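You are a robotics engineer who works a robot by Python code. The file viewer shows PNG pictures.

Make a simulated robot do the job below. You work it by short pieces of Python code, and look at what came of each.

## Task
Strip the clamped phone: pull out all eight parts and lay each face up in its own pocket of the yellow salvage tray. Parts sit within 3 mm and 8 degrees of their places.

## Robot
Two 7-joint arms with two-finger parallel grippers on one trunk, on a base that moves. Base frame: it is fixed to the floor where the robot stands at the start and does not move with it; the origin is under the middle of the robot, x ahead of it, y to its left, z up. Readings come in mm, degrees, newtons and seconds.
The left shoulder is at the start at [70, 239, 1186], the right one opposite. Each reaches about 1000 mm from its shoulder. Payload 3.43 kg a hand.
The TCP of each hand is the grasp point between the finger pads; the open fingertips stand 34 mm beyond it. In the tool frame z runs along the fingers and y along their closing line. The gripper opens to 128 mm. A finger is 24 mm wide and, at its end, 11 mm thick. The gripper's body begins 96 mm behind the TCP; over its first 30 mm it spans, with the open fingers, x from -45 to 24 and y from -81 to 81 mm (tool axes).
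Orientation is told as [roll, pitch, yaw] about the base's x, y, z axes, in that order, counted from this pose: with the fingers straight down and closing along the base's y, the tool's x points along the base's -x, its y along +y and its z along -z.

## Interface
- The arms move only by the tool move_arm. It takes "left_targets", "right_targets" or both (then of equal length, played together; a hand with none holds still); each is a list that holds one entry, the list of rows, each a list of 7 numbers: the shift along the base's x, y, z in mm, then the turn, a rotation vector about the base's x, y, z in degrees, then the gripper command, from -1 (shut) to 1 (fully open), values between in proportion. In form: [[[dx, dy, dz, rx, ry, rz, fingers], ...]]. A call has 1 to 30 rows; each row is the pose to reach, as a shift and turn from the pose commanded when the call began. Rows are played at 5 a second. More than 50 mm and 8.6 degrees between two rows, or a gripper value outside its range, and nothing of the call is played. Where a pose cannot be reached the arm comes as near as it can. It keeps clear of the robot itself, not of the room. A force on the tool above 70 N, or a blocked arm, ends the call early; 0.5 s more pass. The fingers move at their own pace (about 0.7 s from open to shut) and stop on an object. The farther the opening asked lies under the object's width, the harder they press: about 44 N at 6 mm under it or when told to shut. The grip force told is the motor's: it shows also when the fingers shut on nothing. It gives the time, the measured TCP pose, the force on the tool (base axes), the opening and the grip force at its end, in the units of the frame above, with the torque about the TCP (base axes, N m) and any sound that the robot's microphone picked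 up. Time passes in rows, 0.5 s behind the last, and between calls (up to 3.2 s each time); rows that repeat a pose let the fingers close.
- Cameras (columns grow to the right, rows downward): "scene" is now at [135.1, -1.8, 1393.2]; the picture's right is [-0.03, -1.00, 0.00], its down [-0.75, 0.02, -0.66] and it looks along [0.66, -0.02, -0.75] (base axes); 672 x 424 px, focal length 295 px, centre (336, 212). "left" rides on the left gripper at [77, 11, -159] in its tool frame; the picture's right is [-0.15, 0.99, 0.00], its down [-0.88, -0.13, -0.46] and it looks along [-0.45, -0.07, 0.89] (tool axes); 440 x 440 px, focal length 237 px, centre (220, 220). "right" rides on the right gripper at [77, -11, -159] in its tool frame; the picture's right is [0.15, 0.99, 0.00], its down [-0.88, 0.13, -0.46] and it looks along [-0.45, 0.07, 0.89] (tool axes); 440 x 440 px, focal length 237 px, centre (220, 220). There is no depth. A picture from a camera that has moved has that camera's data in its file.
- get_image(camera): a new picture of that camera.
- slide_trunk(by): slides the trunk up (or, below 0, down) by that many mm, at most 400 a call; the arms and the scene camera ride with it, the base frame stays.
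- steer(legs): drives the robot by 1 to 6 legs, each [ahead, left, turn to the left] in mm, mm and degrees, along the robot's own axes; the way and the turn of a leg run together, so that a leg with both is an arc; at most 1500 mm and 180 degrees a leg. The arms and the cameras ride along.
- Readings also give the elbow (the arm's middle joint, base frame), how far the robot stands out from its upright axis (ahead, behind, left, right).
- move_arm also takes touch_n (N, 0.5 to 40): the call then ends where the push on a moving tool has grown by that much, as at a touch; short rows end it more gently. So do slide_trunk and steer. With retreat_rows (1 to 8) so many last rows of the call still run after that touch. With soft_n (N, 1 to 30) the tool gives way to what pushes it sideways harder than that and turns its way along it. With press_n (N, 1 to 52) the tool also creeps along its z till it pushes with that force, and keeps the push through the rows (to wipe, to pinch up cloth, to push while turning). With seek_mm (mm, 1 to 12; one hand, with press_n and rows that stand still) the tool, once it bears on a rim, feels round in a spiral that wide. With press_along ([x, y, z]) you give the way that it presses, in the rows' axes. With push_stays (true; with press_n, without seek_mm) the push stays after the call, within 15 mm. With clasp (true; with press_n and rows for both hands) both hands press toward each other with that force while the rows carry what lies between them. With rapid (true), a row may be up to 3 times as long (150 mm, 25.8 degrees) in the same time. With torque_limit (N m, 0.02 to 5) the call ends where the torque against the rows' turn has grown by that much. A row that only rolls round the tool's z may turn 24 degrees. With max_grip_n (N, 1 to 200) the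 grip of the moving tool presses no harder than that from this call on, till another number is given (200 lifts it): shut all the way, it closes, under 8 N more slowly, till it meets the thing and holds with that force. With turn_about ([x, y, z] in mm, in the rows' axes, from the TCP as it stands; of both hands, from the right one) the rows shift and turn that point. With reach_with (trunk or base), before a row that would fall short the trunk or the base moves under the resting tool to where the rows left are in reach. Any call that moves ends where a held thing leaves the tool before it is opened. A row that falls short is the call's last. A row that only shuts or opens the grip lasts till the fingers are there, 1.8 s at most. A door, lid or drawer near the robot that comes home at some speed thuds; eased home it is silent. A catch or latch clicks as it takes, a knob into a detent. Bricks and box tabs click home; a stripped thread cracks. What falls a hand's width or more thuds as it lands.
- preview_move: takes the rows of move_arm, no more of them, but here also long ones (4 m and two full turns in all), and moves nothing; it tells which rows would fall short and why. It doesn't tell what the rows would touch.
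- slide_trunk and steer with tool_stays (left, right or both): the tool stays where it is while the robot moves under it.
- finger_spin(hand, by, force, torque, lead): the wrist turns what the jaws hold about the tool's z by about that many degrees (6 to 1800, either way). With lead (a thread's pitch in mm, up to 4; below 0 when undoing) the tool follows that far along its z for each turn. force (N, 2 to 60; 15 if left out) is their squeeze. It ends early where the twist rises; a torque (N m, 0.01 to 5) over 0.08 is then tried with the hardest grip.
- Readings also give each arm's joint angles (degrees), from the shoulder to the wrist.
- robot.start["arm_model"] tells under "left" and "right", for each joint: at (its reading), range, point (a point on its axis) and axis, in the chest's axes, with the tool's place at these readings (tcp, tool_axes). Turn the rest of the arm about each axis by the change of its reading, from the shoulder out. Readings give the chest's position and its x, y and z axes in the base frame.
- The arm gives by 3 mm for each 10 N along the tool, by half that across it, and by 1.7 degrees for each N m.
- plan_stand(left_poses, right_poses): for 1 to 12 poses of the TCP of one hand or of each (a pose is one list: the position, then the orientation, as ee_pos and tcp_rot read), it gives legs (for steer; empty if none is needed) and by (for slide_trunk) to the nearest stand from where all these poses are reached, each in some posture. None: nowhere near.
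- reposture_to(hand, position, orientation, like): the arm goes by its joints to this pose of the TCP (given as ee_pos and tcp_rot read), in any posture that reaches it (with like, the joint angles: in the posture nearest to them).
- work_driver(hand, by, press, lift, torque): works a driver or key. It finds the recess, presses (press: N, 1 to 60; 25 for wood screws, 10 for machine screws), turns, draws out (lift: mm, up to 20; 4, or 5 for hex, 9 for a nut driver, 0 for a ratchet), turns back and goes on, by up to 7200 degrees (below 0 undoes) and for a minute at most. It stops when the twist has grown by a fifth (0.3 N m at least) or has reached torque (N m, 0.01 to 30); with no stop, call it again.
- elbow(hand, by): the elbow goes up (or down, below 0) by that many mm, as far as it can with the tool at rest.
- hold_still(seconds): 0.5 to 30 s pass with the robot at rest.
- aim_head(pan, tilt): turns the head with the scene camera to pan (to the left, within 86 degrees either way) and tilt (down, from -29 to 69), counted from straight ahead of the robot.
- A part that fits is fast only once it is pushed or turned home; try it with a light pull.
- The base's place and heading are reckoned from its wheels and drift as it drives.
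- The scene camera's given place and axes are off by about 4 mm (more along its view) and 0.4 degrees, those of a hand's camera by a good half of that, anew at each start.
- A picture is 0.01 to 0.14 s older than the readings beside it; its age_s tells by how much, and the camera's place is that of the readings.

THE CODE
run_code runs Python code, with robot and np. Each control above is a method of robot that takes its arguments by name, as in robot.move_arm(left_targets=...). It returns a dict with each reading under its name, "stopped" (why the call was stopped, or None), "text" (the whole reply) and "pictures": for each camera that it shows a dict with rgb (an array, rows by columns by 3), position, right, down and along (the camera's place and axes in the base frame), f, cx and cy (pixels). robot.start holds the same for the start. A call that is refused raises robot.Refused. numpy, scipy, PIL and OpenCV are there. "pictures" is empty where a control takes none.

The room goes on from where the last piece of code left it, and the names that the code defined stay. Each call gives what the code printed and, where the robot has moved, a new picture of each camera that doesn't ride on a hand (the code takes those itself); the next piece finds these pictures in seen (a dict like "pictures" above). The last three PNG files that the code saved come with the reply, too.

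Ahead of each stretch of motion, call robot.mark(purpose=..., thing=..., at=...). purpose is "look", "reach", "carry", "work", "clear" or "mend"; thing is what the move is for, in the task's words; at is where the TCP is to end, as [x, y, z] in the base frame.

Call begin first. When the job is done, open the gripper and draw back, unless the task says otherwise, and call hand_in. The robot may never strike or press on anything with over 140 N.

Request:
begin()

```text
The code runs in /workdir/runs/start0.
t: 0.0
left_ee_pos: [536.8, 304.3, 1082.6]
left_tcp_rot: [0.0, 0.0, 0.1]
left_ft_force: [-0.1, -0.1, -0.6]
left_wrist_torque: [-0.01, 0.02, 0.04]
left_gripper_width: 128.0
left_gripper_force: 0.1
left_joint angles: [88.1, 52.4, -64.8, 112.5, -81.8, 112.2, -118.5]
left_elbow: [355.4, 561.9, 1191.8]
right_ee_pos: [501.3, -148.3, 1094.2]
right_tcp_rot: [0.0, 0.1, 0.0]
right_ft_force: [0.2, 0.0, -0.3]
right_wrist_torque: [0.02, 0.0, -0.03]
right_gripper_width: 127.9
right_gripper_force: 0.0
right_joint angles: [92.7, 35.2, -68.7, 117.7, -77.1, 109.0, -95.0]
right_elbow: [437.5, -463.4, 1216.7]
trunk travel left (down, up): [-666.0, 274.0]
robot x, y, heading: [1.3, -0.7, 0.1]
stands out: [591.0, 299.0, 644.0, 540.0]
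chest position: [4.6, 1.1, 1184.7]
chest axes: [[1.0, 0.0, -0.0041], [0.0, 1.0, -0.0006], [0.0041, 0.0006, 1.0]]
head pan, tilt: [-1.9, 48.2]
at 0 s; pictures: scene
```

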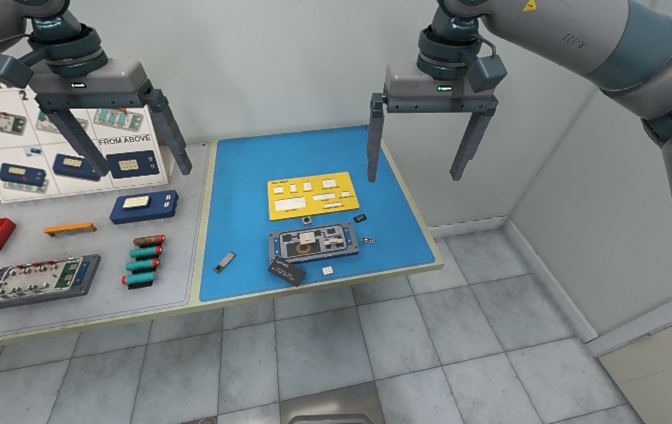

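```python
from PIL import Image
import cv2, json
print(robot.start.keys())
print(robot.start['text'])
print(robot.start['arm_model'])
def save(rgb,name,scale=1,box=None):
    im=Image.fromarray(np.asarray(rgb).astype(np.uint8))
    if box is not None: im=im.crop(box)
    if scale!=1: im=im.resize((int(im.width*scale),int(im.height*scale)),Image.LANCZOS)
    im.save(name)
P={}
for c in ['scene','left','right']:
    r=robot.get_image(camera=c)
    P[c]=r['pictures'][c]
    print({k:v for k,v in P[c].items() if k!='rgb'})
save(P['scene']['rgb'],'s.png',6,(200,150,400,310))
save(P['left']['rgb'],'l.png',2)
save(P['right']['rgb'],'r.png',2)
```

```text
dict_keys(['stopped', 'text', 't', 'left_ee_pos', 'left_tcp_rot', 'left_ft_force', 'left_wrist_torque', 'left_gripper_width', 'left_gripper_force', 'left_joint angles', 'left_elbow', 'right_ee_pos', 'right_tcp_rot', 'right_ft_force', 'right_wrist_torque', 'right_gripper_width', 'right_gripper_force', 'right_joint angles', 'right_elbow', 'trunk travel left (down, up)', 'robot x, y, heading', 'stands out', 'chest position', 'chest axes', 'head pan, tilt', 'pictures', 'arm_model'])
t: 0.0
left_ee_pos: [536.8, 304.3, 1082.6]
left_tcp_rot: [0.0, 0.0, 0.1]
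left_ft_force: [-0.1, -0.1, -0.6]
left_wrist_torque: [-0.01, 0.02, 0.04]
left_gripper_width: 128.0
left_gripper_force: 0.1
left_joint angles: [88.1, 52.4, -64.8, 112.5, -81.8, 112.2, -118.5]
left_elbow: [355.4, 561.9, 1191.8]
right_ee_pos: [501.3, -148.3, 1094.2]
right_tcp_rot: [0.0, 0.1, 0.0]
right_ft_force: [0.2, 0.0, -0.3]
right_wrist_torque: [0.02, 0.0, -0.03]
right_gripper_width: 127.9
right_gripper_force: 0.0
right_joint angles: [92.7, 35.2, -68.7, 117.7, -77.1, 109.0, -95.0]
right_elbow: [437.5, -463.4, 1216.7]
trunk travel left (down, up): [-666.0, 274.0]
robot x, y, heading: [1.3, -0.7, 0.1]
stands out: [591.0, 299.0, 644.0, 540.0]
chest position: [4.6, 1.1, 1184.7]
chest axes: [[1.0, 0.0, -0.0041], [0.0, 1.0, -0.0006], [0.0041, 0.0006, 1.0]]
head pan, tilt: [-1.9, 48.2]
{'left': {'at': [88.09, 52.38, -64.83, 112.47, -81.8, 112.17, -118.52], 'range': [[-66.0, 170.0], [-23.0, 147.0], [-147.0, 147.0], [2.0, 144.0], [-164.0, 164.0], [-115.0, 115.0], [-172.0, 172.0]], 'point': [[65.2, 162.6, 0.7], [65.2, 238.8, 0.8], [143.6, 340.6, -1.5], [350.4, 560.0, 6.5], [425.3, 489.4, 51.9], [526.1, 303.2, 138.8], [526.5, 303.3, 83.8]], 'axis': [[0.0, -1.0, -0.0006], [0.0293, -0.0006, 0.9996], [-0.6102, -0.7921, 0.0175], [0.3102, -0.2591, -0.9147], [-0.4404, 0.8135, -0.3798], [0.8782, 0.4783, 0.0063], [-0.0068, -0.0006, 1.0]], 'slides': [False, False, False, False, False, False, False], 'tcp': [527.7, 303.4, -97.2], 'tool_axes': [[-1.0, -0.0011, -0.0068], [-0.0011, 1.0, 0.0006], [0.0068, 0.0006, -1.0]]}, 'right': {'at': [92.7, 35.22, -68.69, 117.7, -77.07, 109.01, -94.95], 'range': [[-66.0, 170.0], [-23.0, 147.0], [-147.0, 147.0], [2.0, 144.0], [-164.0, 164.0], [-115.0, 115.0], [-172.0, 172.0]], 'point': [[65.2, -164.0, 0.5], [65.2, -240.1, 0.5], [170.0, -314.2, 5.8], [431.6,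 -462.3, 31.0], [471.6, -366.0, 73.3], [489.8, -150.4, 148.1], [490.2, -150.4, 93.1]], 'axis': [[0.0, -1.0, -0.0006], [0.0511, 0.0006, -0.9987], [0.8159, -0.5767, 0.0414], [-0.2569, -0.2974, 0.9196], [0.0794, 0.9418, 0.3267], [-0.9962, 0.0864, -0.0071], [0.0071, 0.0004, -1.0]], 'slides': [False, False, False, False, False, False, False], 'tcp': [491.4, -150.3, -87.9], 'tool_axes': [[-1.0, 0.0001, -0.0071], [0.0001, 1.0, 0.0004], [0.0071, 0.0004, -1.0]]}}
{'position': array([ 135.1,   -1.8, 1393.2]), 'right': array([-3.240e-02, -9.995e-01,  7.000e-04]), 'down': array([-0.7483,  0.0238, -0.6629]), 'along': array([ 0.6626, -0.022 , -0.7487]), 'f': 295.3, 'cx': 336.0, 'cy': 212.0, 'age_s': 0.023}
{'position': array([ 460.3,  315.6, 1243.3]), 'right': array([ 0.1466,  0.9892, -0.0023]), 'down': array([ 0.881 , -0.1295,  0.4551]), 'along': array([ 0.4499, -0.0687, -0.8905]), 'f': 237.4, 'cx': 220.0, 'cy': 220.0, 'age_s': 0.046}
{'position': array([ 423.3, -161.2, 1253.6]), 'right': array([-0.1462,  0.9892,  0.0015]), 'down': array([0.881 , 0.1296, 0.4549]), 'along': array([ 0.4499,  0.0678, -0.8905]), 'f': 237.4, 'cx': 220.0, 'cy': 220.0, 'age_s': 0.033}
at 0 s; pictures: s.png, l.png, r.png
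```

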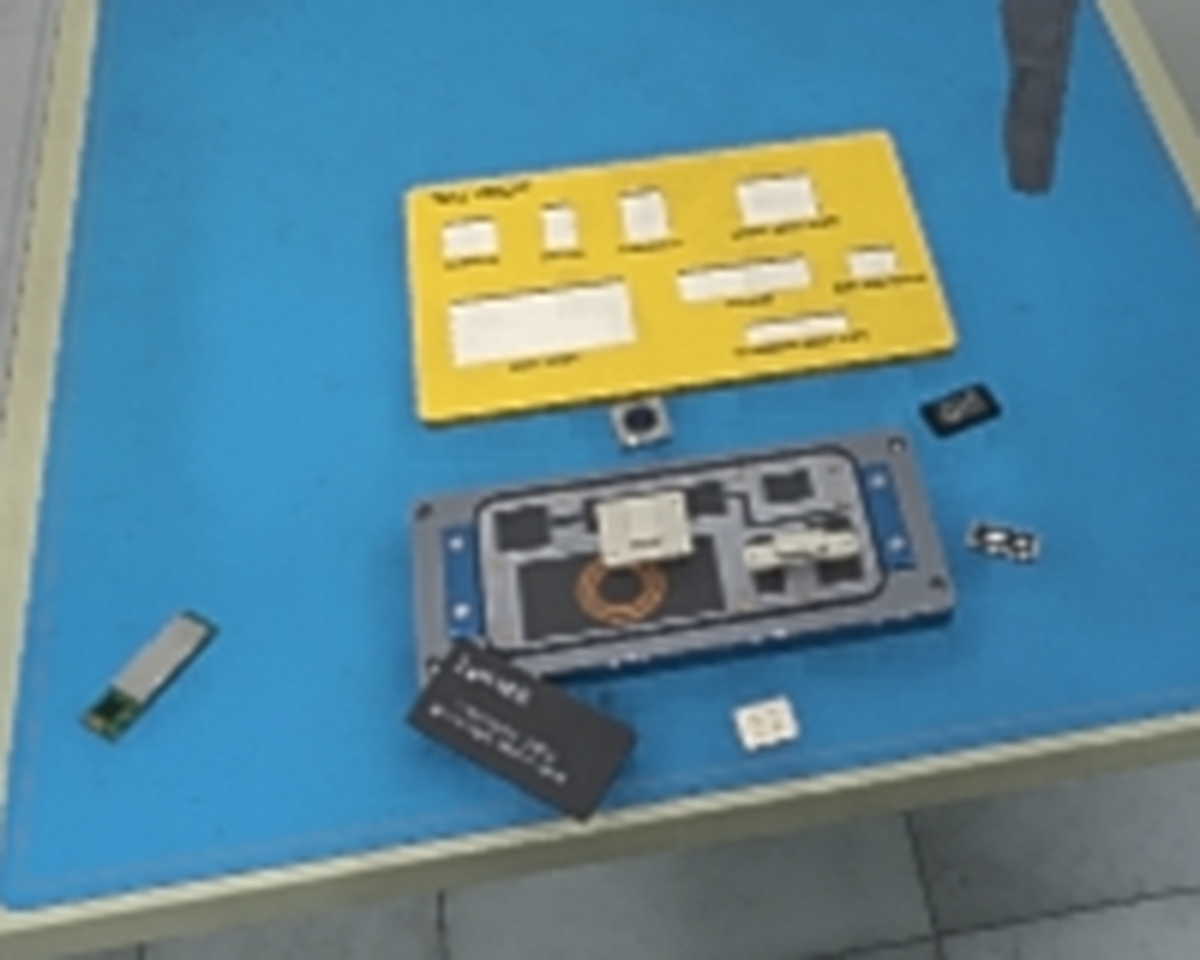

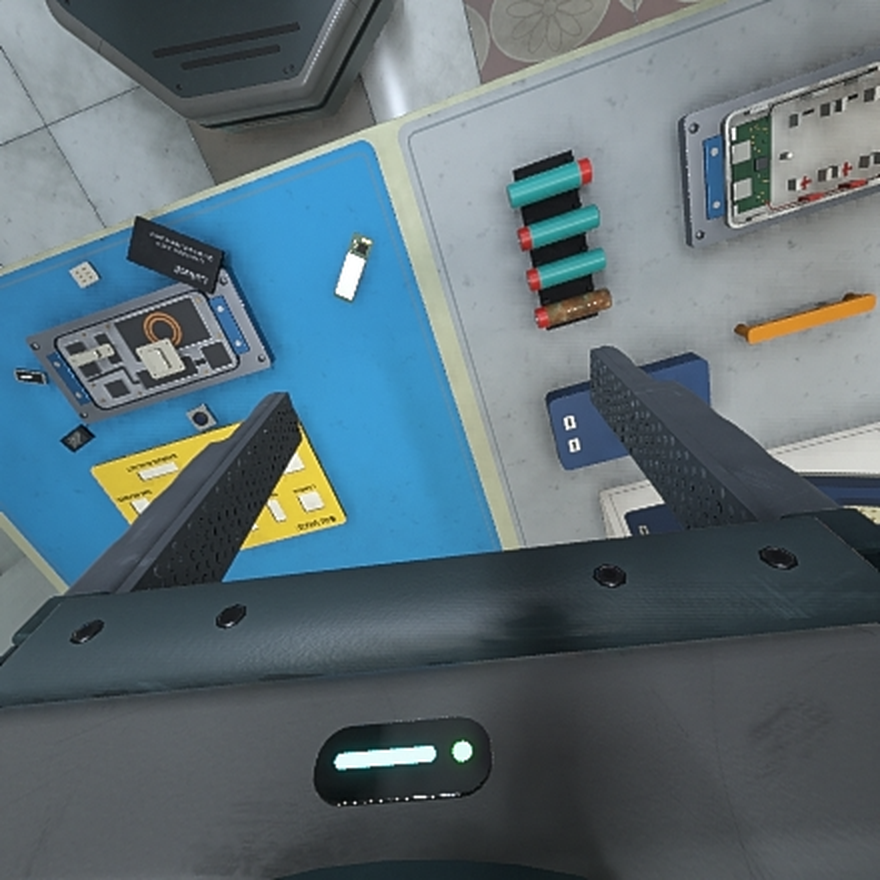

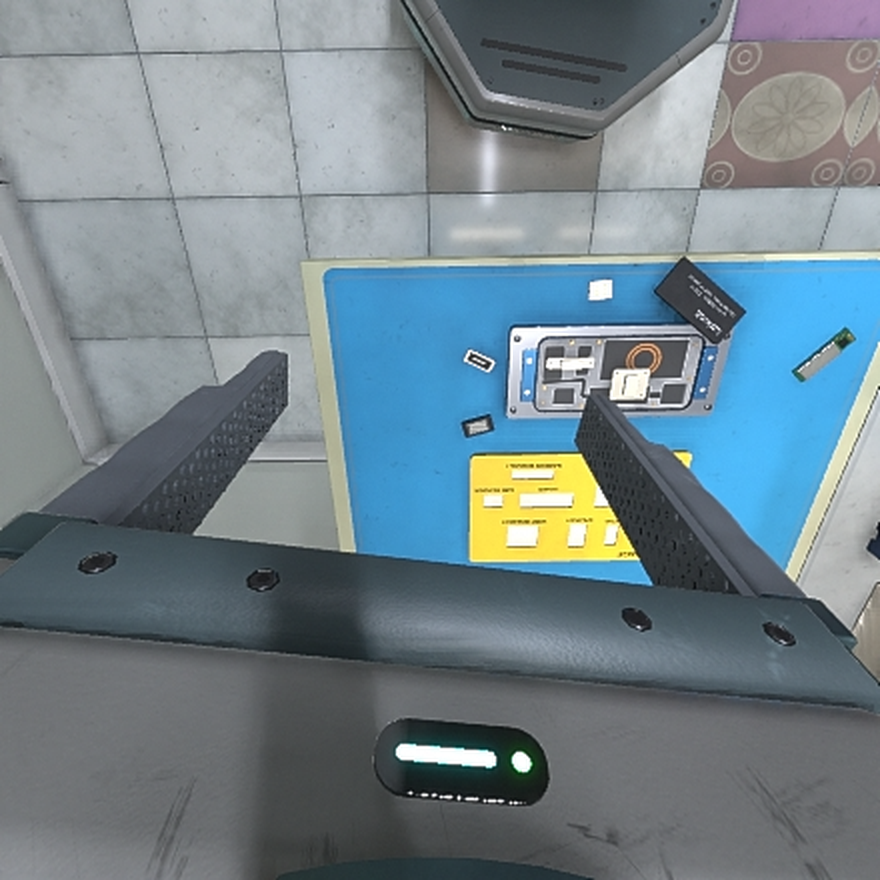

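```python
def grab(c,n=6):
    ims=[];p=None
    for i in range(n):
        p=robot.get_image(camera=c)['pictures'][c]; ims.append(p['rgb'].astype(float))
    p=dict(p); p['rgb']=np.mean(ims,0); p['sd']=np.std(ims,0).mean()
    return p
P0={c:grab(c) for c in ['scene','left','right']}
print([P0[c]['sd'] for c in P0])
save(P0['scene']['rgb'],'s.png',5,(0,70,230,330))
save(P0['left']['rgb'],'l.png',6,(0,90,200,280))
save(P0['right']['rgb'],'r.png',6,(220,115,440,295))
```

```text
[np.float64(0.6709037000491548), np.float64(3.792592305379191), np.float64(6.433872294704019)]
at 0 s; pictures: s.png, l.png, r.png
```

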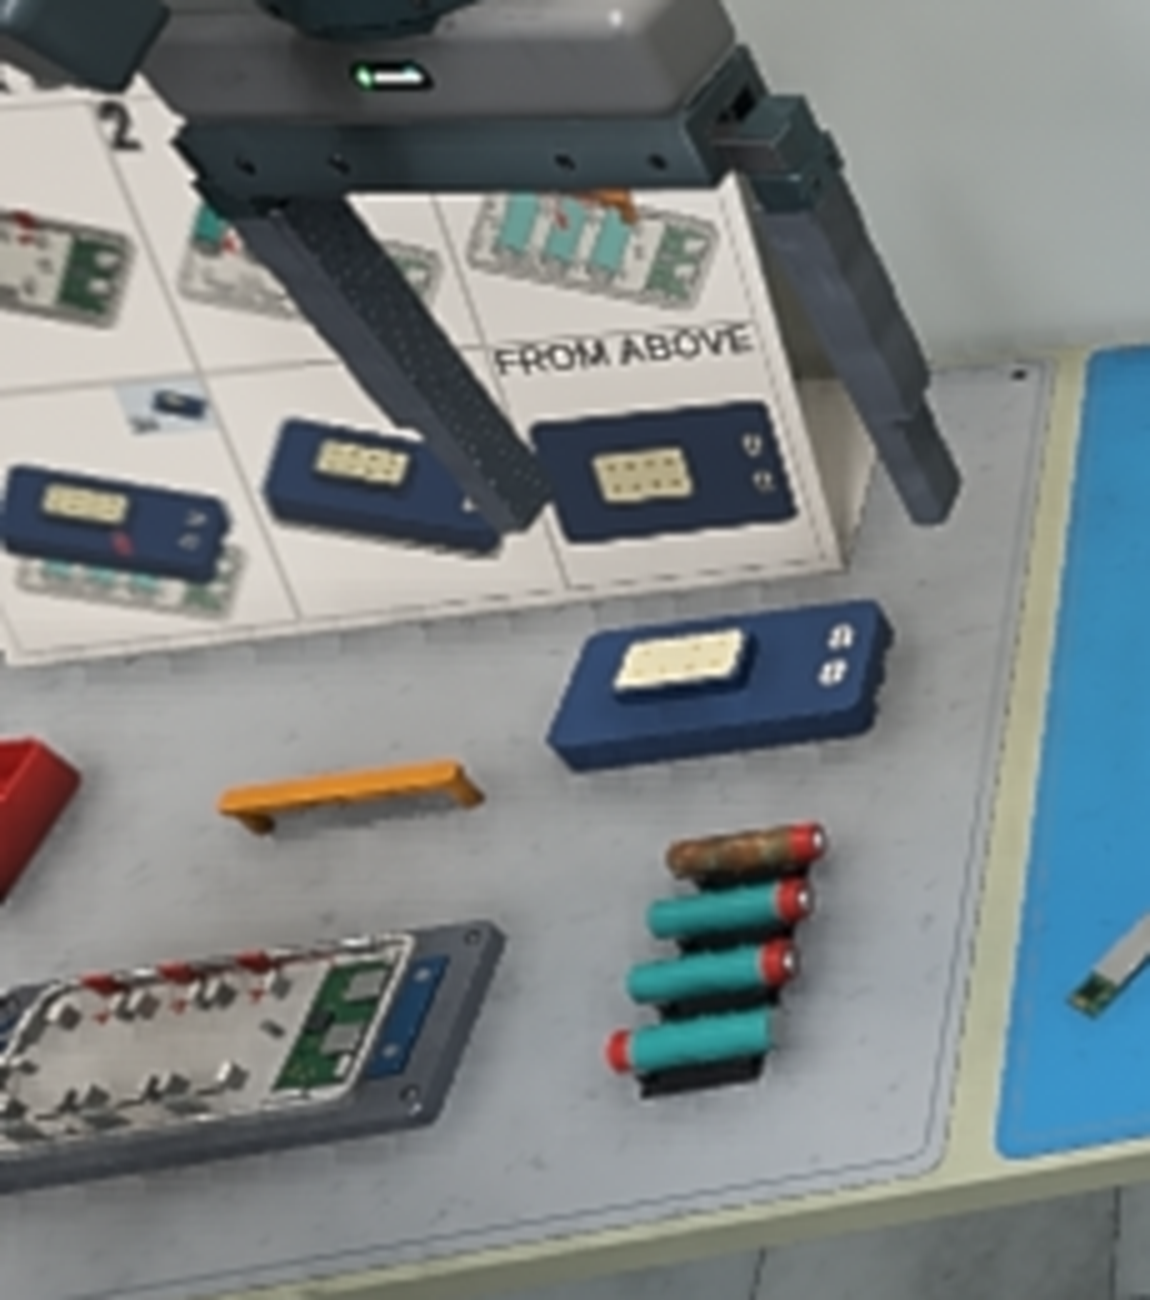

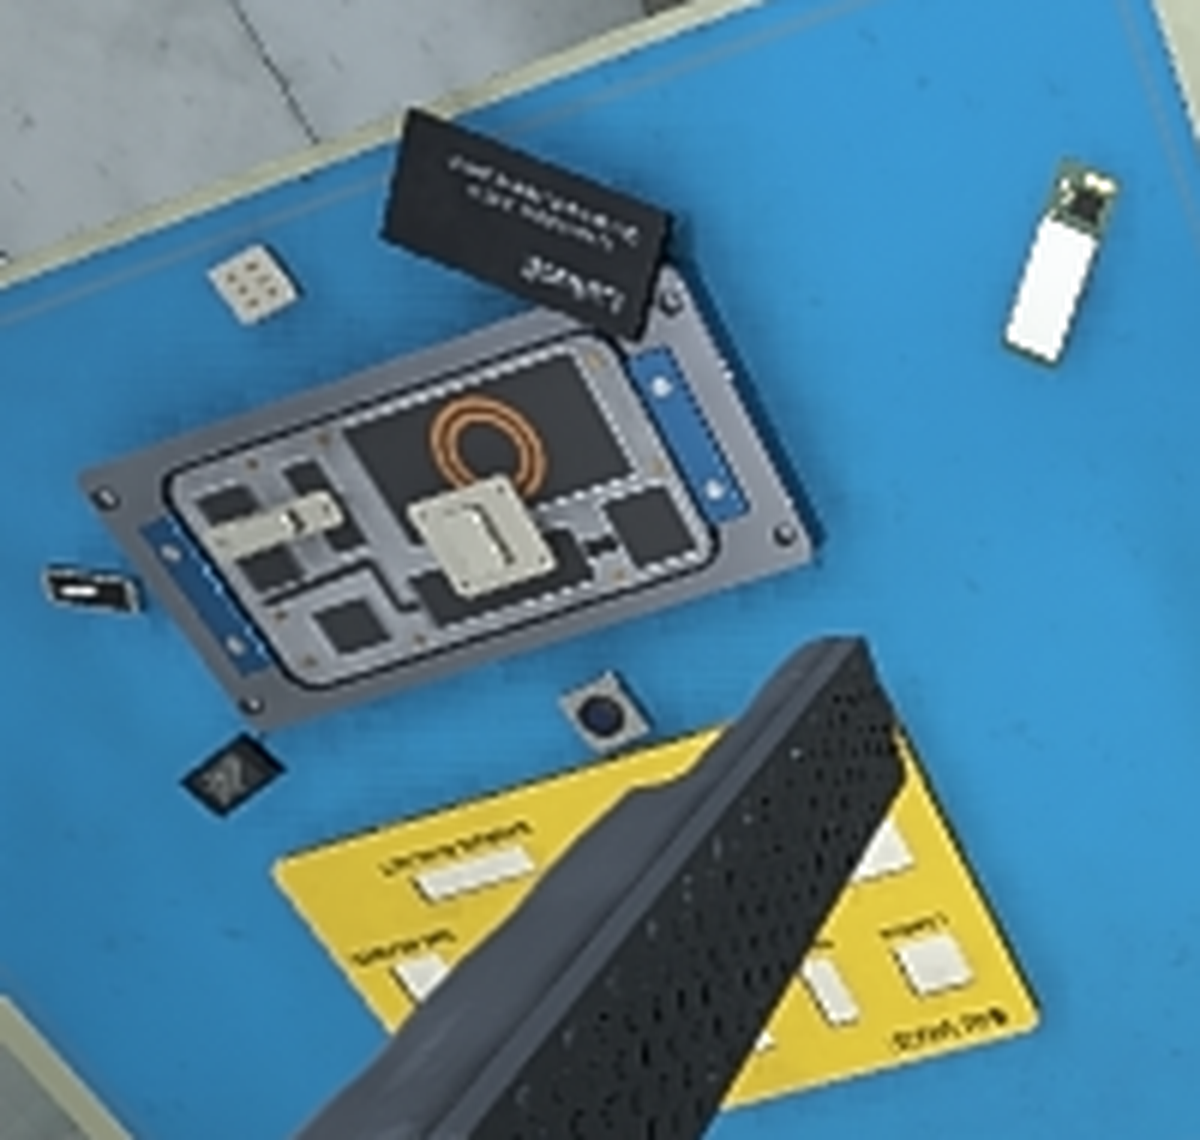

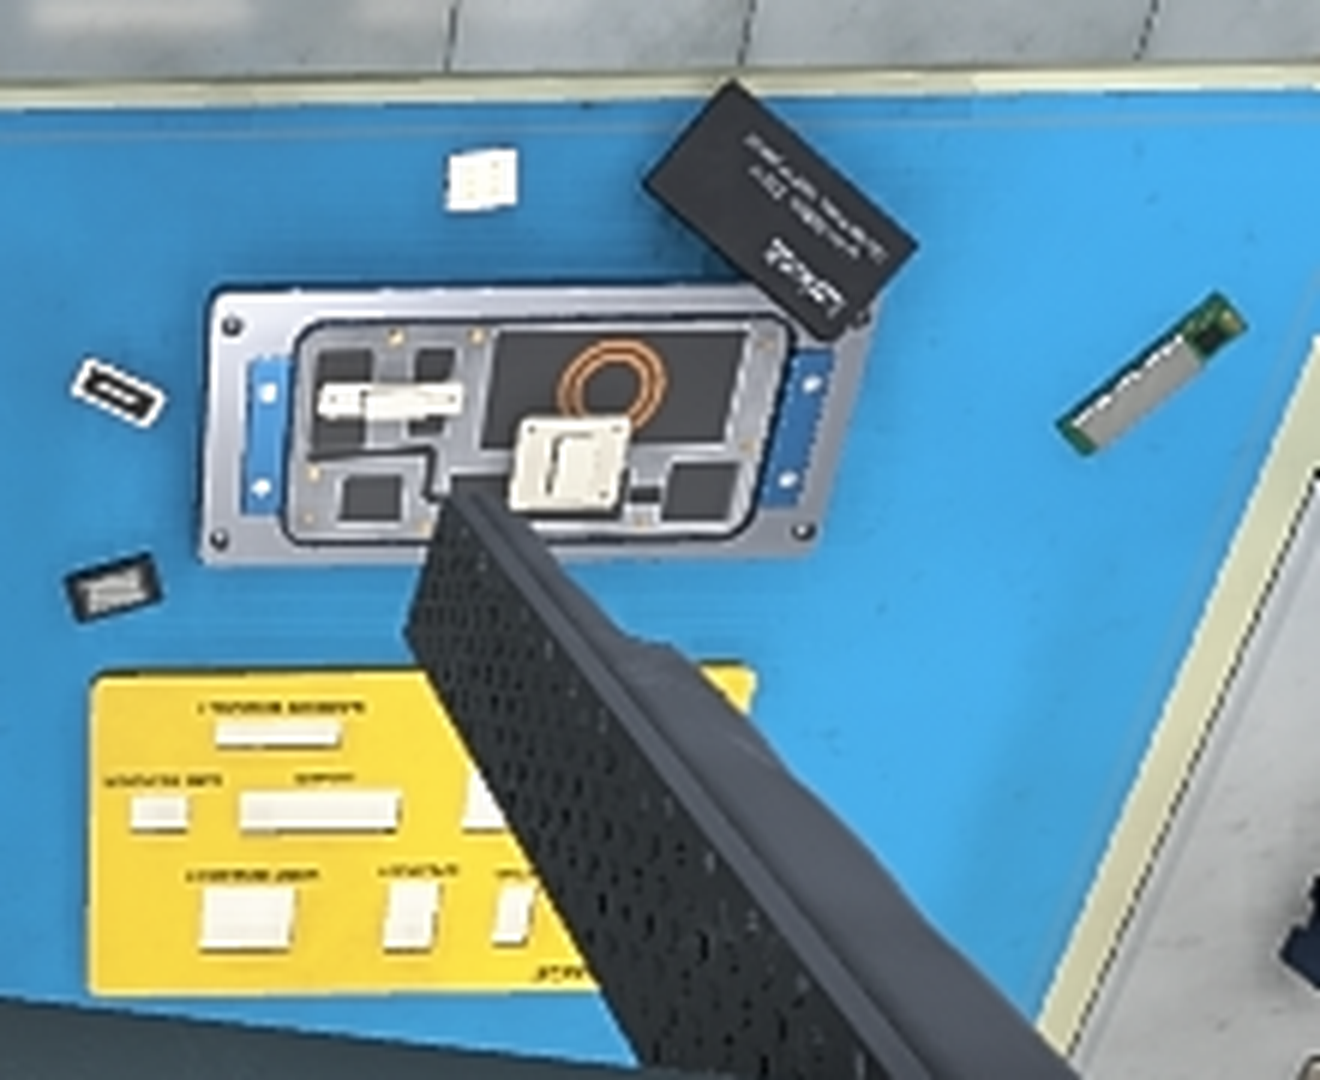

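```python
def ray(p,u,v):
    d=p['along']+p['right']*(u-p['cx'])/p['f']+p['down']*(v-p['cy'])/p['f']
    return np.array(p['position'],float),d/np.linalg.norm(d)
def proj(p,X):
    X=np.asarray(X,float)-p['position']
    z=X@p['along']
    return np.stack([p['cx']+p['f']*(X@p['right'])/z,p['cy']+p['f']*(X@p['down'])/z],-1)
def onz(p,u,v,z):
    o,d=ray(p,u,v); return o+d*(z-o[2])/d[2]
def tri(obs):
    A=np.zeros((3,3));b=np.zeros(3);rs=[]
    for p,u,v in obs:
        o,d=ray(p,u,v);M=np.eye(3)-np.outer(d,d);A+=M;b+=M@o;rs.append((o,d))
    X=np.linalg.solve(A,b)
    return X,[np.linalg.norm(np.cross(X-o,d)) for o,d in rs]
np.set_printoptions(precision=2,suppress=True,linewidth=150)
S=lambda x,y:(P0['scene'],200+x/6,150+y/6)
L=lambda x,y:(P0['left'],x/6,90+y/6)
R_=lambda x,y:(P0['right'],220+x/6,115+y/6)
pts={'white':[S(766,722),L(254,284),R_(482,180)],
'port':[S(1003,542),L(92,590),R_(118,393)],
'spk':[S(961,408),L(233,774),R_(113,586)],
'screw_nr':[S(937,582),L(104,497),R_(232,326)],
'screw_fr':[S(896,444),L(251,705),R_(219,540)],
'screw_fl':[S(424,513),L(785,534),R_(803,531)],
'wide':[S(644,526),L(481,535),R_(570,464)],
'narrow':[S(802,549),L(275,524),R_(391,401)],
'tray_nr':[S(957,345),L(272,864),R_(92,676)],
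'narrowpocket':[S(797,328),L(475,873),R_(278,734)],
'bat1':[S(586,820),L(410,108),R_(734,80)],
'bat2':[S(636,738),L(382,236),R_(642,184)],
'bat3':[S(462,640),L(640,340),R_(829,340)],
'bat4':[S(406,716),L(672,216),R_(918,243)],
'board':[S(150,676),L(1061,262),R_(1152,372)],
'coil':[S(621,589),L(488,450),R_(613,385)],
}
for k,o in pts.items():
    X,e=tri(o); X2,e2=tri(o[1:]); print(k,X,np.array(e),X2,np.array(e2))
```

```text
white [475.88  -0.21 808.36] [5.93 2.08 4.95] [475.28  -4.24 805.03] [1. 1.]
port [556.68 -97.42 808.54] [5.63 2.27 4.78] [ 556.76 -101.72  805.74] [1.48 1.48]
spk [626.   -86.16 808.67] [6.   2.45 5.  ] [626.26 -90.53 804.34] [1.13 1.13]
screw_nr [527.72 -67.61 820.41] [6.02 2.74 5.19] [527.17 -71.99 816.21] [1.55 1.55]
screw_fr [598.5  -56.29 820.31] [6.03 2.34 4.99] [598.67 -60.61 816.87] [1.2 1.2]
screw_fl [567.86 134.99 820.49] [6.82 2.42 5.32] [567.95 131.25 816.43] [0.64 0.64]
wide [553.54  46.63 827.79] [5.91 2.49 4.82] [553.4   42.9  824.41] [1.27 1.27]
narrow [541.84 -15.05 826.13] [5.49 2.57 4.63] [541.57 -18.8  822.93] [1.56 1.56]
tray_nr [660.44 -87.43 811.37] [6.18 2.55 5.09] [661.01 -91.93 807.11] [1.21 1.21]
narrowpocket [673.66 -16.89 811.73] [6.   2.4  4.76] [674.31 -20.87 808.42] [1.13 1.13]
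bat1 [438.02  65.   807.9 ] [6.01 1.84 4.96] [437.24  61.25 804.42] [0.56 0.56]
bat2 [468.74  46.64 813.04] [6.89 2.7  5.48] [468.47  42.1  810.13] [1.29 1.29]
bat3 [504.95 113.78 824.68] [5.83 1.84 4.66] [504.67 110.36 821.37] [0.23 0.23]
bat4 [474.62 131.93 819.82] [6.26 1.46 5.32] [473.83 128.63 815.4 ] [0.22 0.22]
board [503.54 234.28 806.49] [6.82 2.14 5.27] [503.31 231.35 801.86] [0.01 0.01]
coil [529.4   55.12 820.25] [6.01 1.84 4.85] [529.21  51.31 817.  ] [0.26 0.26]
at 0 s; pictures: none, as the robot has not moved
```

```python
from scipy.spatial.transform import Rotation as Rot
from PIL import ImageDraw
def rect(p,c,z,w,h,s=4,yaw=0,grid=10,lab=True):
    # top view; up = +x (rotated by yaw), left = +y ; w along y, h along x (mm)
    W,H=int(w*s),int(h*s)
    jj,ii=np.meshgrid(np.arange(W)+.5,np.arange(H)+.5)
    a=(H/2-ii)/s;b=(W/2-jj)/s
    t=np.radians(yaw)
    X=np.stack([c[0]+a*np.cos(t)-b*np.sin(t),c[1]+a*np.sin(t)+b*np.cos(t),np.full_like(a,z)],-1)
    uv=proj(p,X)-0.5
    im=cv2.remap(p['rgb'].astype(np.float32),uv[...,0].astype(np.float32),uv[...,1].astype(np.float32),cv2.INTER_CUBIC)
    im=Image.fromarray(np.clip(im,0,255).astype(np.uint8))
    if grid:
        d=ImageDraw.Draw(im,'RGBA')
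        o=(c[0],c[1]) if yaw==0 else (0,0)
        for x in np.arange(np.ceil((o[0]-h/2)/grid)*grid,o[0]+h/2,grid):
            i=H/2-(x-o[0])*s; d.line([(0,i),(W,i)],fill=(255,0,0,60)); d.text((1,i),'%d'%x,fill=(255,0,0,255))
        for y in np.arange(np.ceil((o[1]-w/2)/grid)*grid,o[1]+w/2,grid):
            j=W/2-(y-o[1])*s; d.line([(j,0),(j,H)],fill=(255,0,0,60)); d.text((j+1,1),'%d'%y,fill=(255,0,0,255))
    return im
for c,n in [('scene','s.png'),('left','l.png'),('right','r.png')]:
    rect(P0[c],(610,65),806,420,400,s=3,grid=20).save(n)
```

```text
at 0 s; pictures: s.png, l.png, r.png
```

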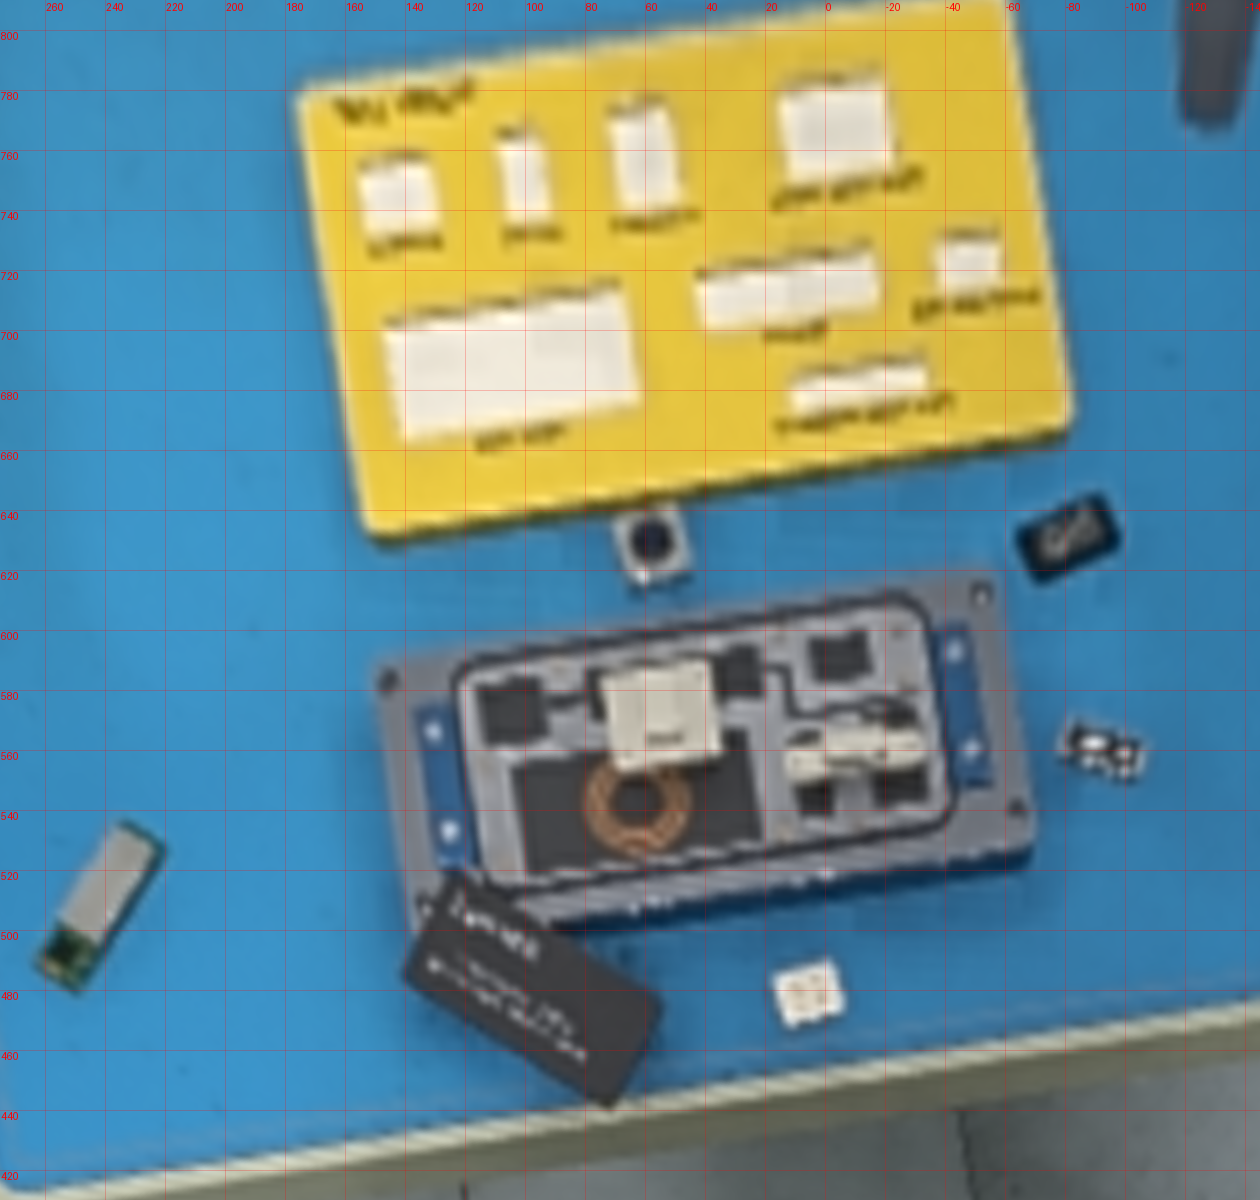

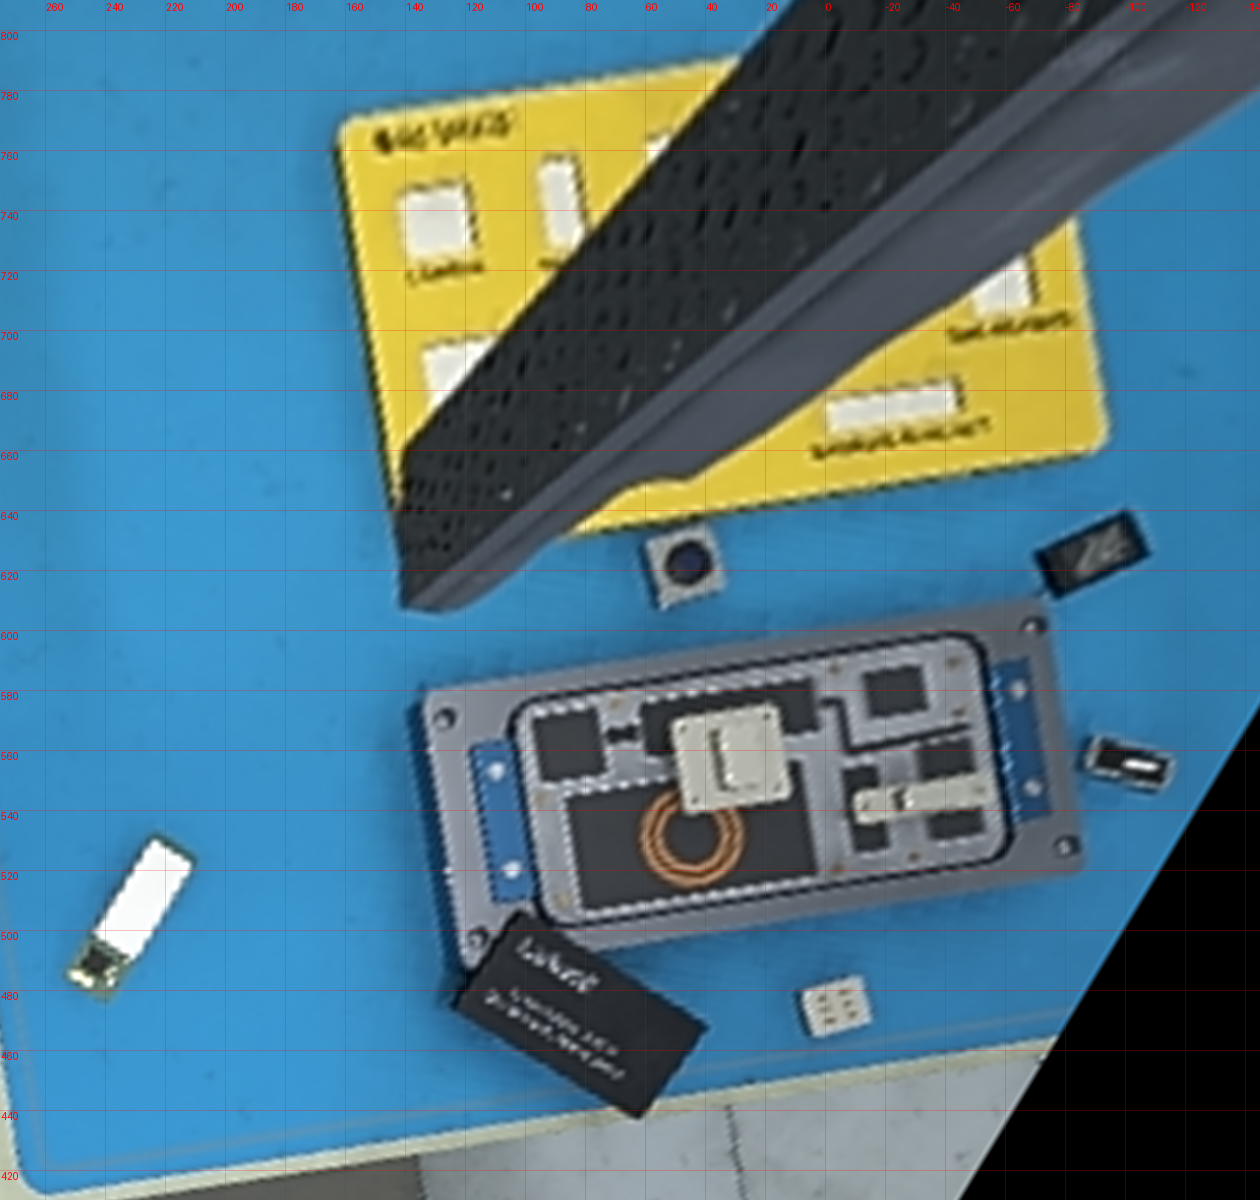

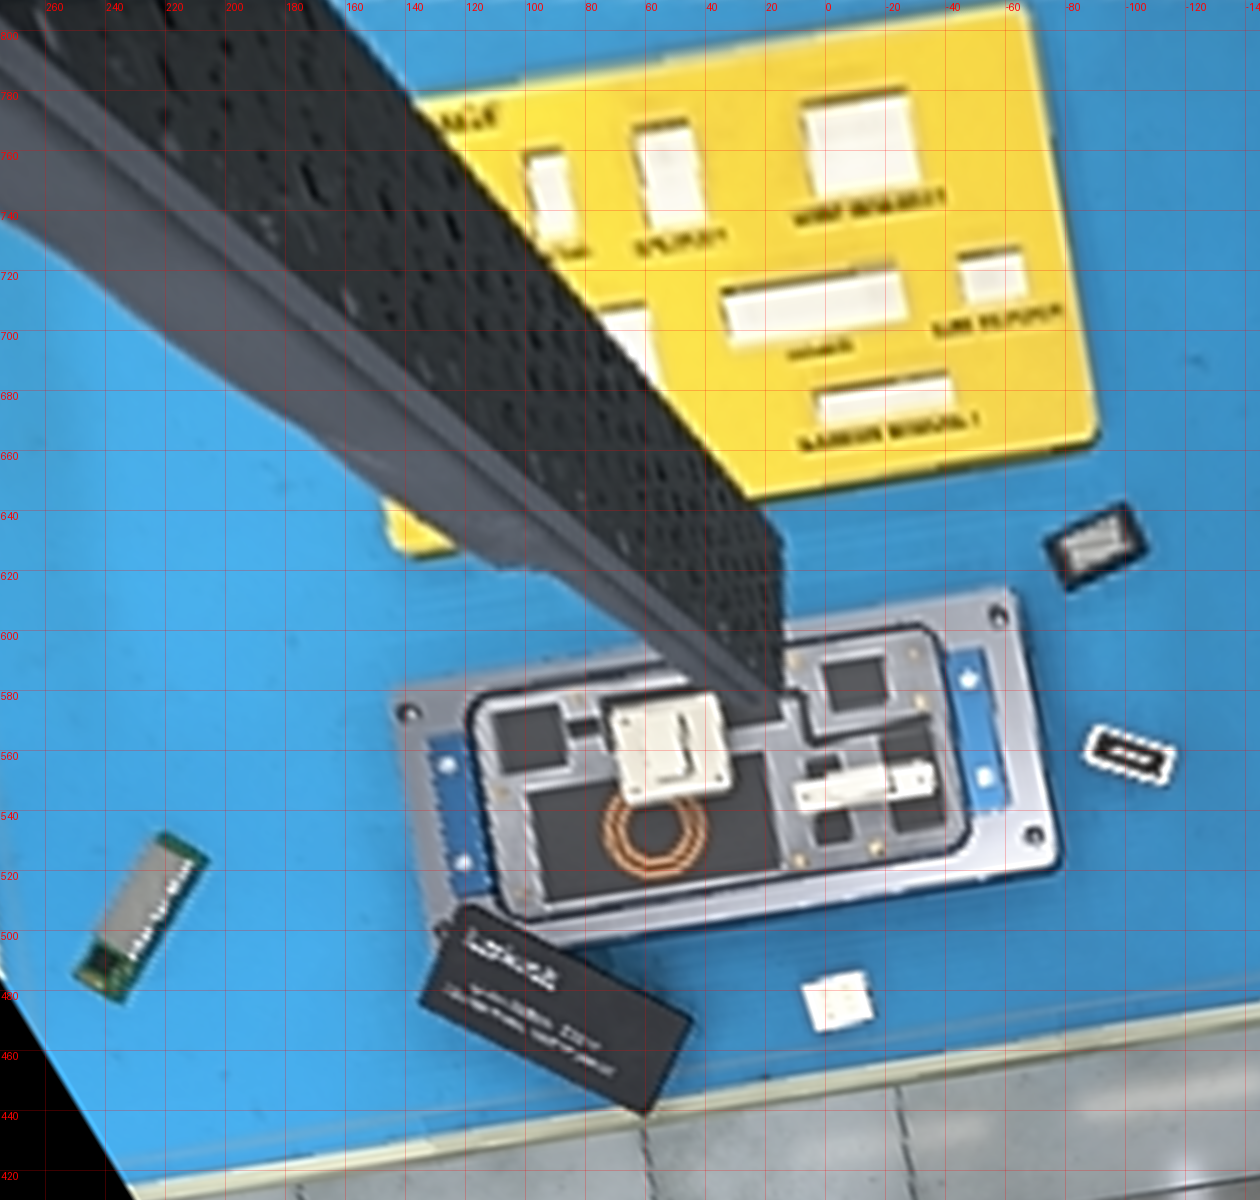

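```python
from scipy.spatial.transform import Slerp
R0=np.diag([-1.,1,-1])
ST=dict(robot.start)
def rotm(rpy): return Rot.from_euler('xyz',rpy,degrees=True)
def pose(h): return np.array(ST[h+'_ee_pos'],float),rotm(ST[h+'_tcp_rot'])
GW={'left':128.,'right':128.}
def upd(r,h=None,show=True):
    ST.update({k:v for k,v in r.items() if k!='pictures'})
    if show and h:
        print('t',r.get('t'),'stop',r['stopped'],'pos',r[h+'_ee_pos'],'rot',r[h+'_tcp_rot'],'F',r[h+'_ft_force'],'T',r[h+'_wrist_torque'],'w',r[h+'_gripper_width'],'gf',r[h+'_gripper_force'])
        for ln in r['text'].split('\n'):
            if not any(ln.startswith(k) for k in ['t:','left_','right_','trunk','robot x','stands','chest','head']): print('  >',ln)
    return r
def path_rows(h,wps,v=150.,w=35.,blend=15.,wfrac=(0,1)):
    # wps: list of (pos, rpy or None, width or None); smooth path, eased at both ends
    p0,r0=pose(h)
    Ps=[p0];Rs=[r0];Ws=[GW[h]]
    for p,rp,wd in wps:
        Ps.append(np.array(p,float));Rs.append(Rs[-1] if rp is None else (rp if isinstance(rp,Rot) else rotm(rp)));Ws.append(Ws[-1] if wd is None else wd)
    Ps=np.array(Ps)
    T=[0]
    for i in range(1,len(Ps)):
        T.append(T[-1]+max(np.linalg.norm(Ps[i]-Ps[i-1])/v,np.degrees((Rs[i]*Rs[i-1].inv()).magnitude())/w,1e-3))
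    T=np.array(T);tot=T[-1]
    ta=min(0.4,tot);n=max(int(np.ceil((tot+ta)/0.2)),2)
    tt=np.arange(1,n+1)/n*(tot+ta)
    s=np.where(tt<ta,tt**2/(2*ta),np.where(tt>tot,tot-(tot+ta-tt)**2/(2*ta),tt-ta/2))
    s=np.clip(s,0,tot)
    sl=Slerp(T,Rot.concatenate(Rs))
    rows=[]
    for x in s:
        b=min(blend/v,x,tot-x)
        xs=np.linspace(x-b,x+b,9)
        p=np.array([np.interp(xs,T,Ps[:,k]).mean() for k in range(3)])
        rv=(sl(x)*r0.inv()).as_rotvec(degrees=True)
        rows.append([*(p-p0),*rv,float(np.clip(np.interp(x,T,Ws)/64-1,-1,1))])
    return [[float(a) for a in r] for r in rows],Ws[-1]
def go(h,wps,v=150.,w=35.,blend=15.,preview=False,**kw):
    rows,wd=path_rows(h,wps,v,w,blend)
    if preview:
        print(len(rows),robot.preview_move(**{h+'_targets':[rows]})['text']);return
    r=robot.move_arm(**{h+'_targets':[rows]},**kw);GW[h]=wd
    return upd(r,h)
PICS=[]
def snap(c,name,n=10):
    p=grab(c,n);p['cam']=c;p['name']=name
    if c!='scene':
        p['tcp']=np.array(ST[c+'_ee_pos'],float);p['rpy']=np.array(ST[c+'_tcp_rot'],float);p['w']=ST[c+'_gripper_width']
    PICS.append(p);return p
l0=snap('left','l0');r0=snap('right','r0');s0=snap('scene','s0',3)
go('right',[([553,43,900],[0,0,9.1],45)],preview=True)
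robot.mark(purpose='reach',thing='wide bracket',at=[553,43,860])
go('right',[([535,-20,975],[0,0,9.1],45)])
r1=snap('right','r1')
save(r1['rgb'],'r.png',2.5)
rect(r1,(610,65),806,420,400,s=3,grid=20).save('r2.png')
```

```text
12 every row is in reach
t 2.5 stop None pos [534.3, -20.9, 974.1] rot [0.1, 0.1, 9.1] F [0.6, -0.2, -0.5] T [-0.01, -0.01, 0.01] w 44.9 gf 0.1
  > right joints allow a turn about the tool's z of: [270.0, -70.0]
at 2 s; pictures: scene, r.png, r2.png
```

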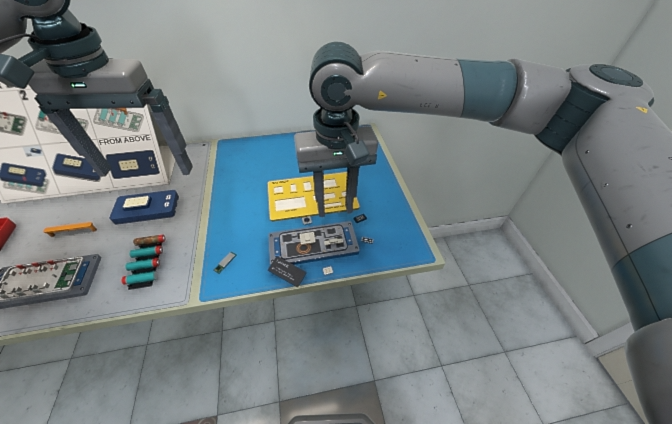

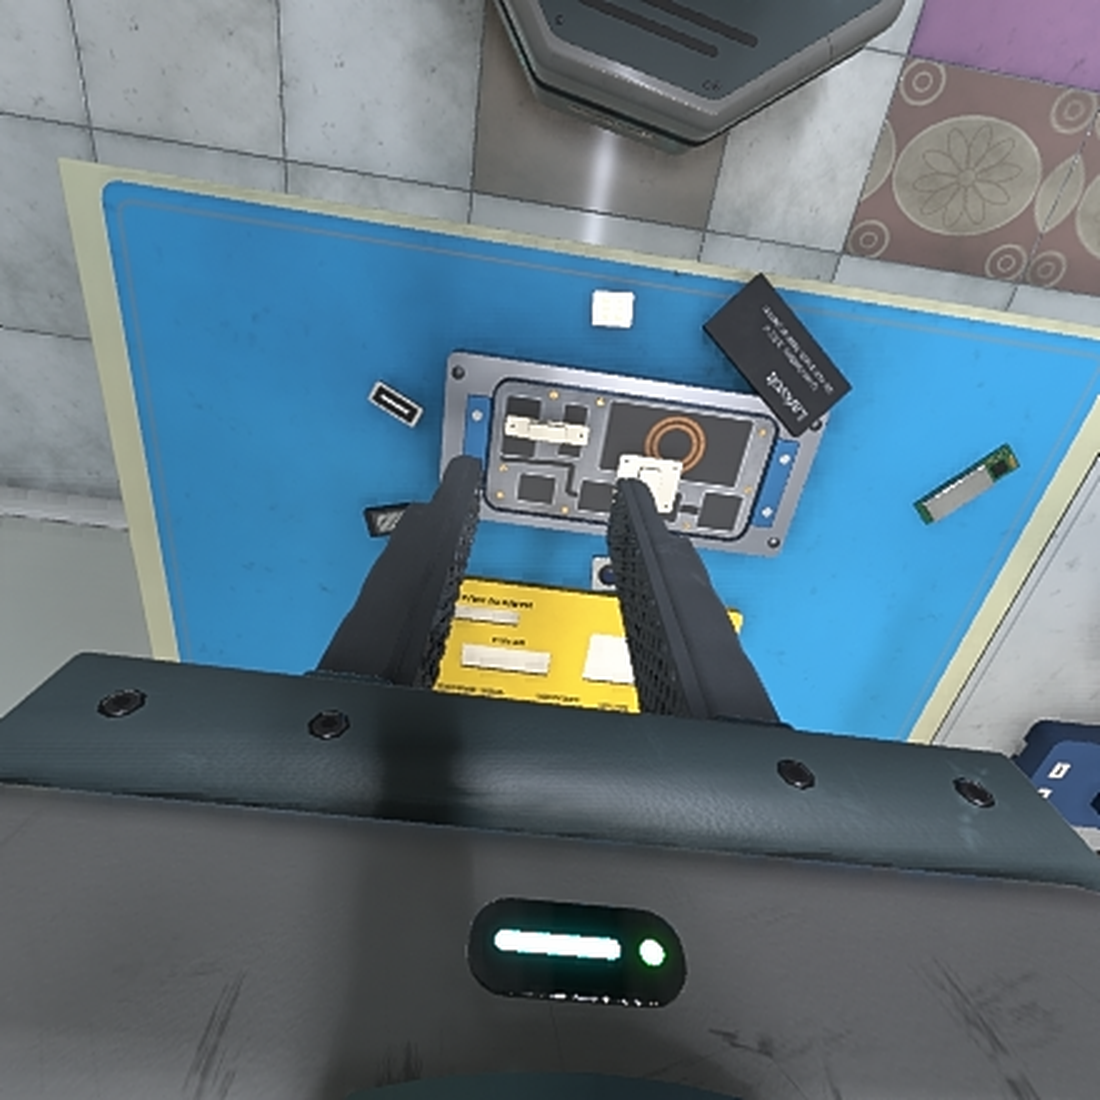

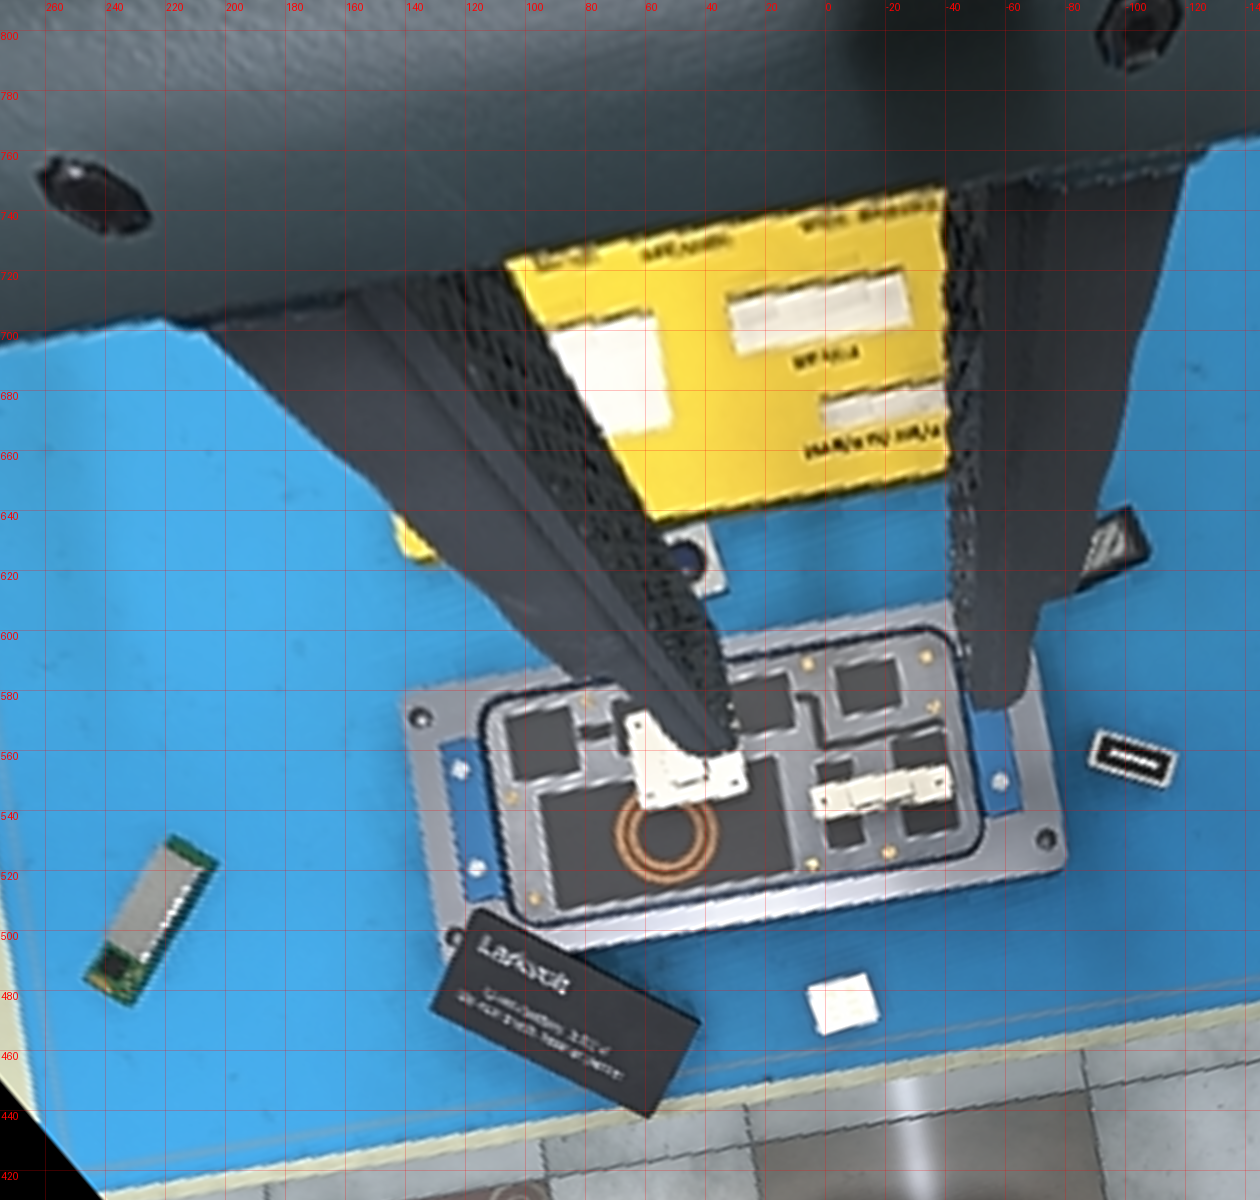

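```python
go('right',[([553,43,888],[0,0,9.1],45)])
r2=snap('right','r2')
save(r2['rgb'],'r.png',2.5)
save(r2['rgb'],'r1.png',8,(120,140,280,260))
rect(r2,(550,15),824,140,80,s=9,grid=10).save('r2.png')
```

```text
t 4.9 stop None pos [551.7, 41.7, 888.4] rot [0.0, -0.2, 9.1] F [0.2, 0.1, -0.1] T [-0.01, -0.02, -0.01] w 44.9 gf 0.1
  > right joints allow a turn about the tool's z of: [280.0, -70.0]
at 5 s; pictures: scene, r.png, r1.png, r2.png
```

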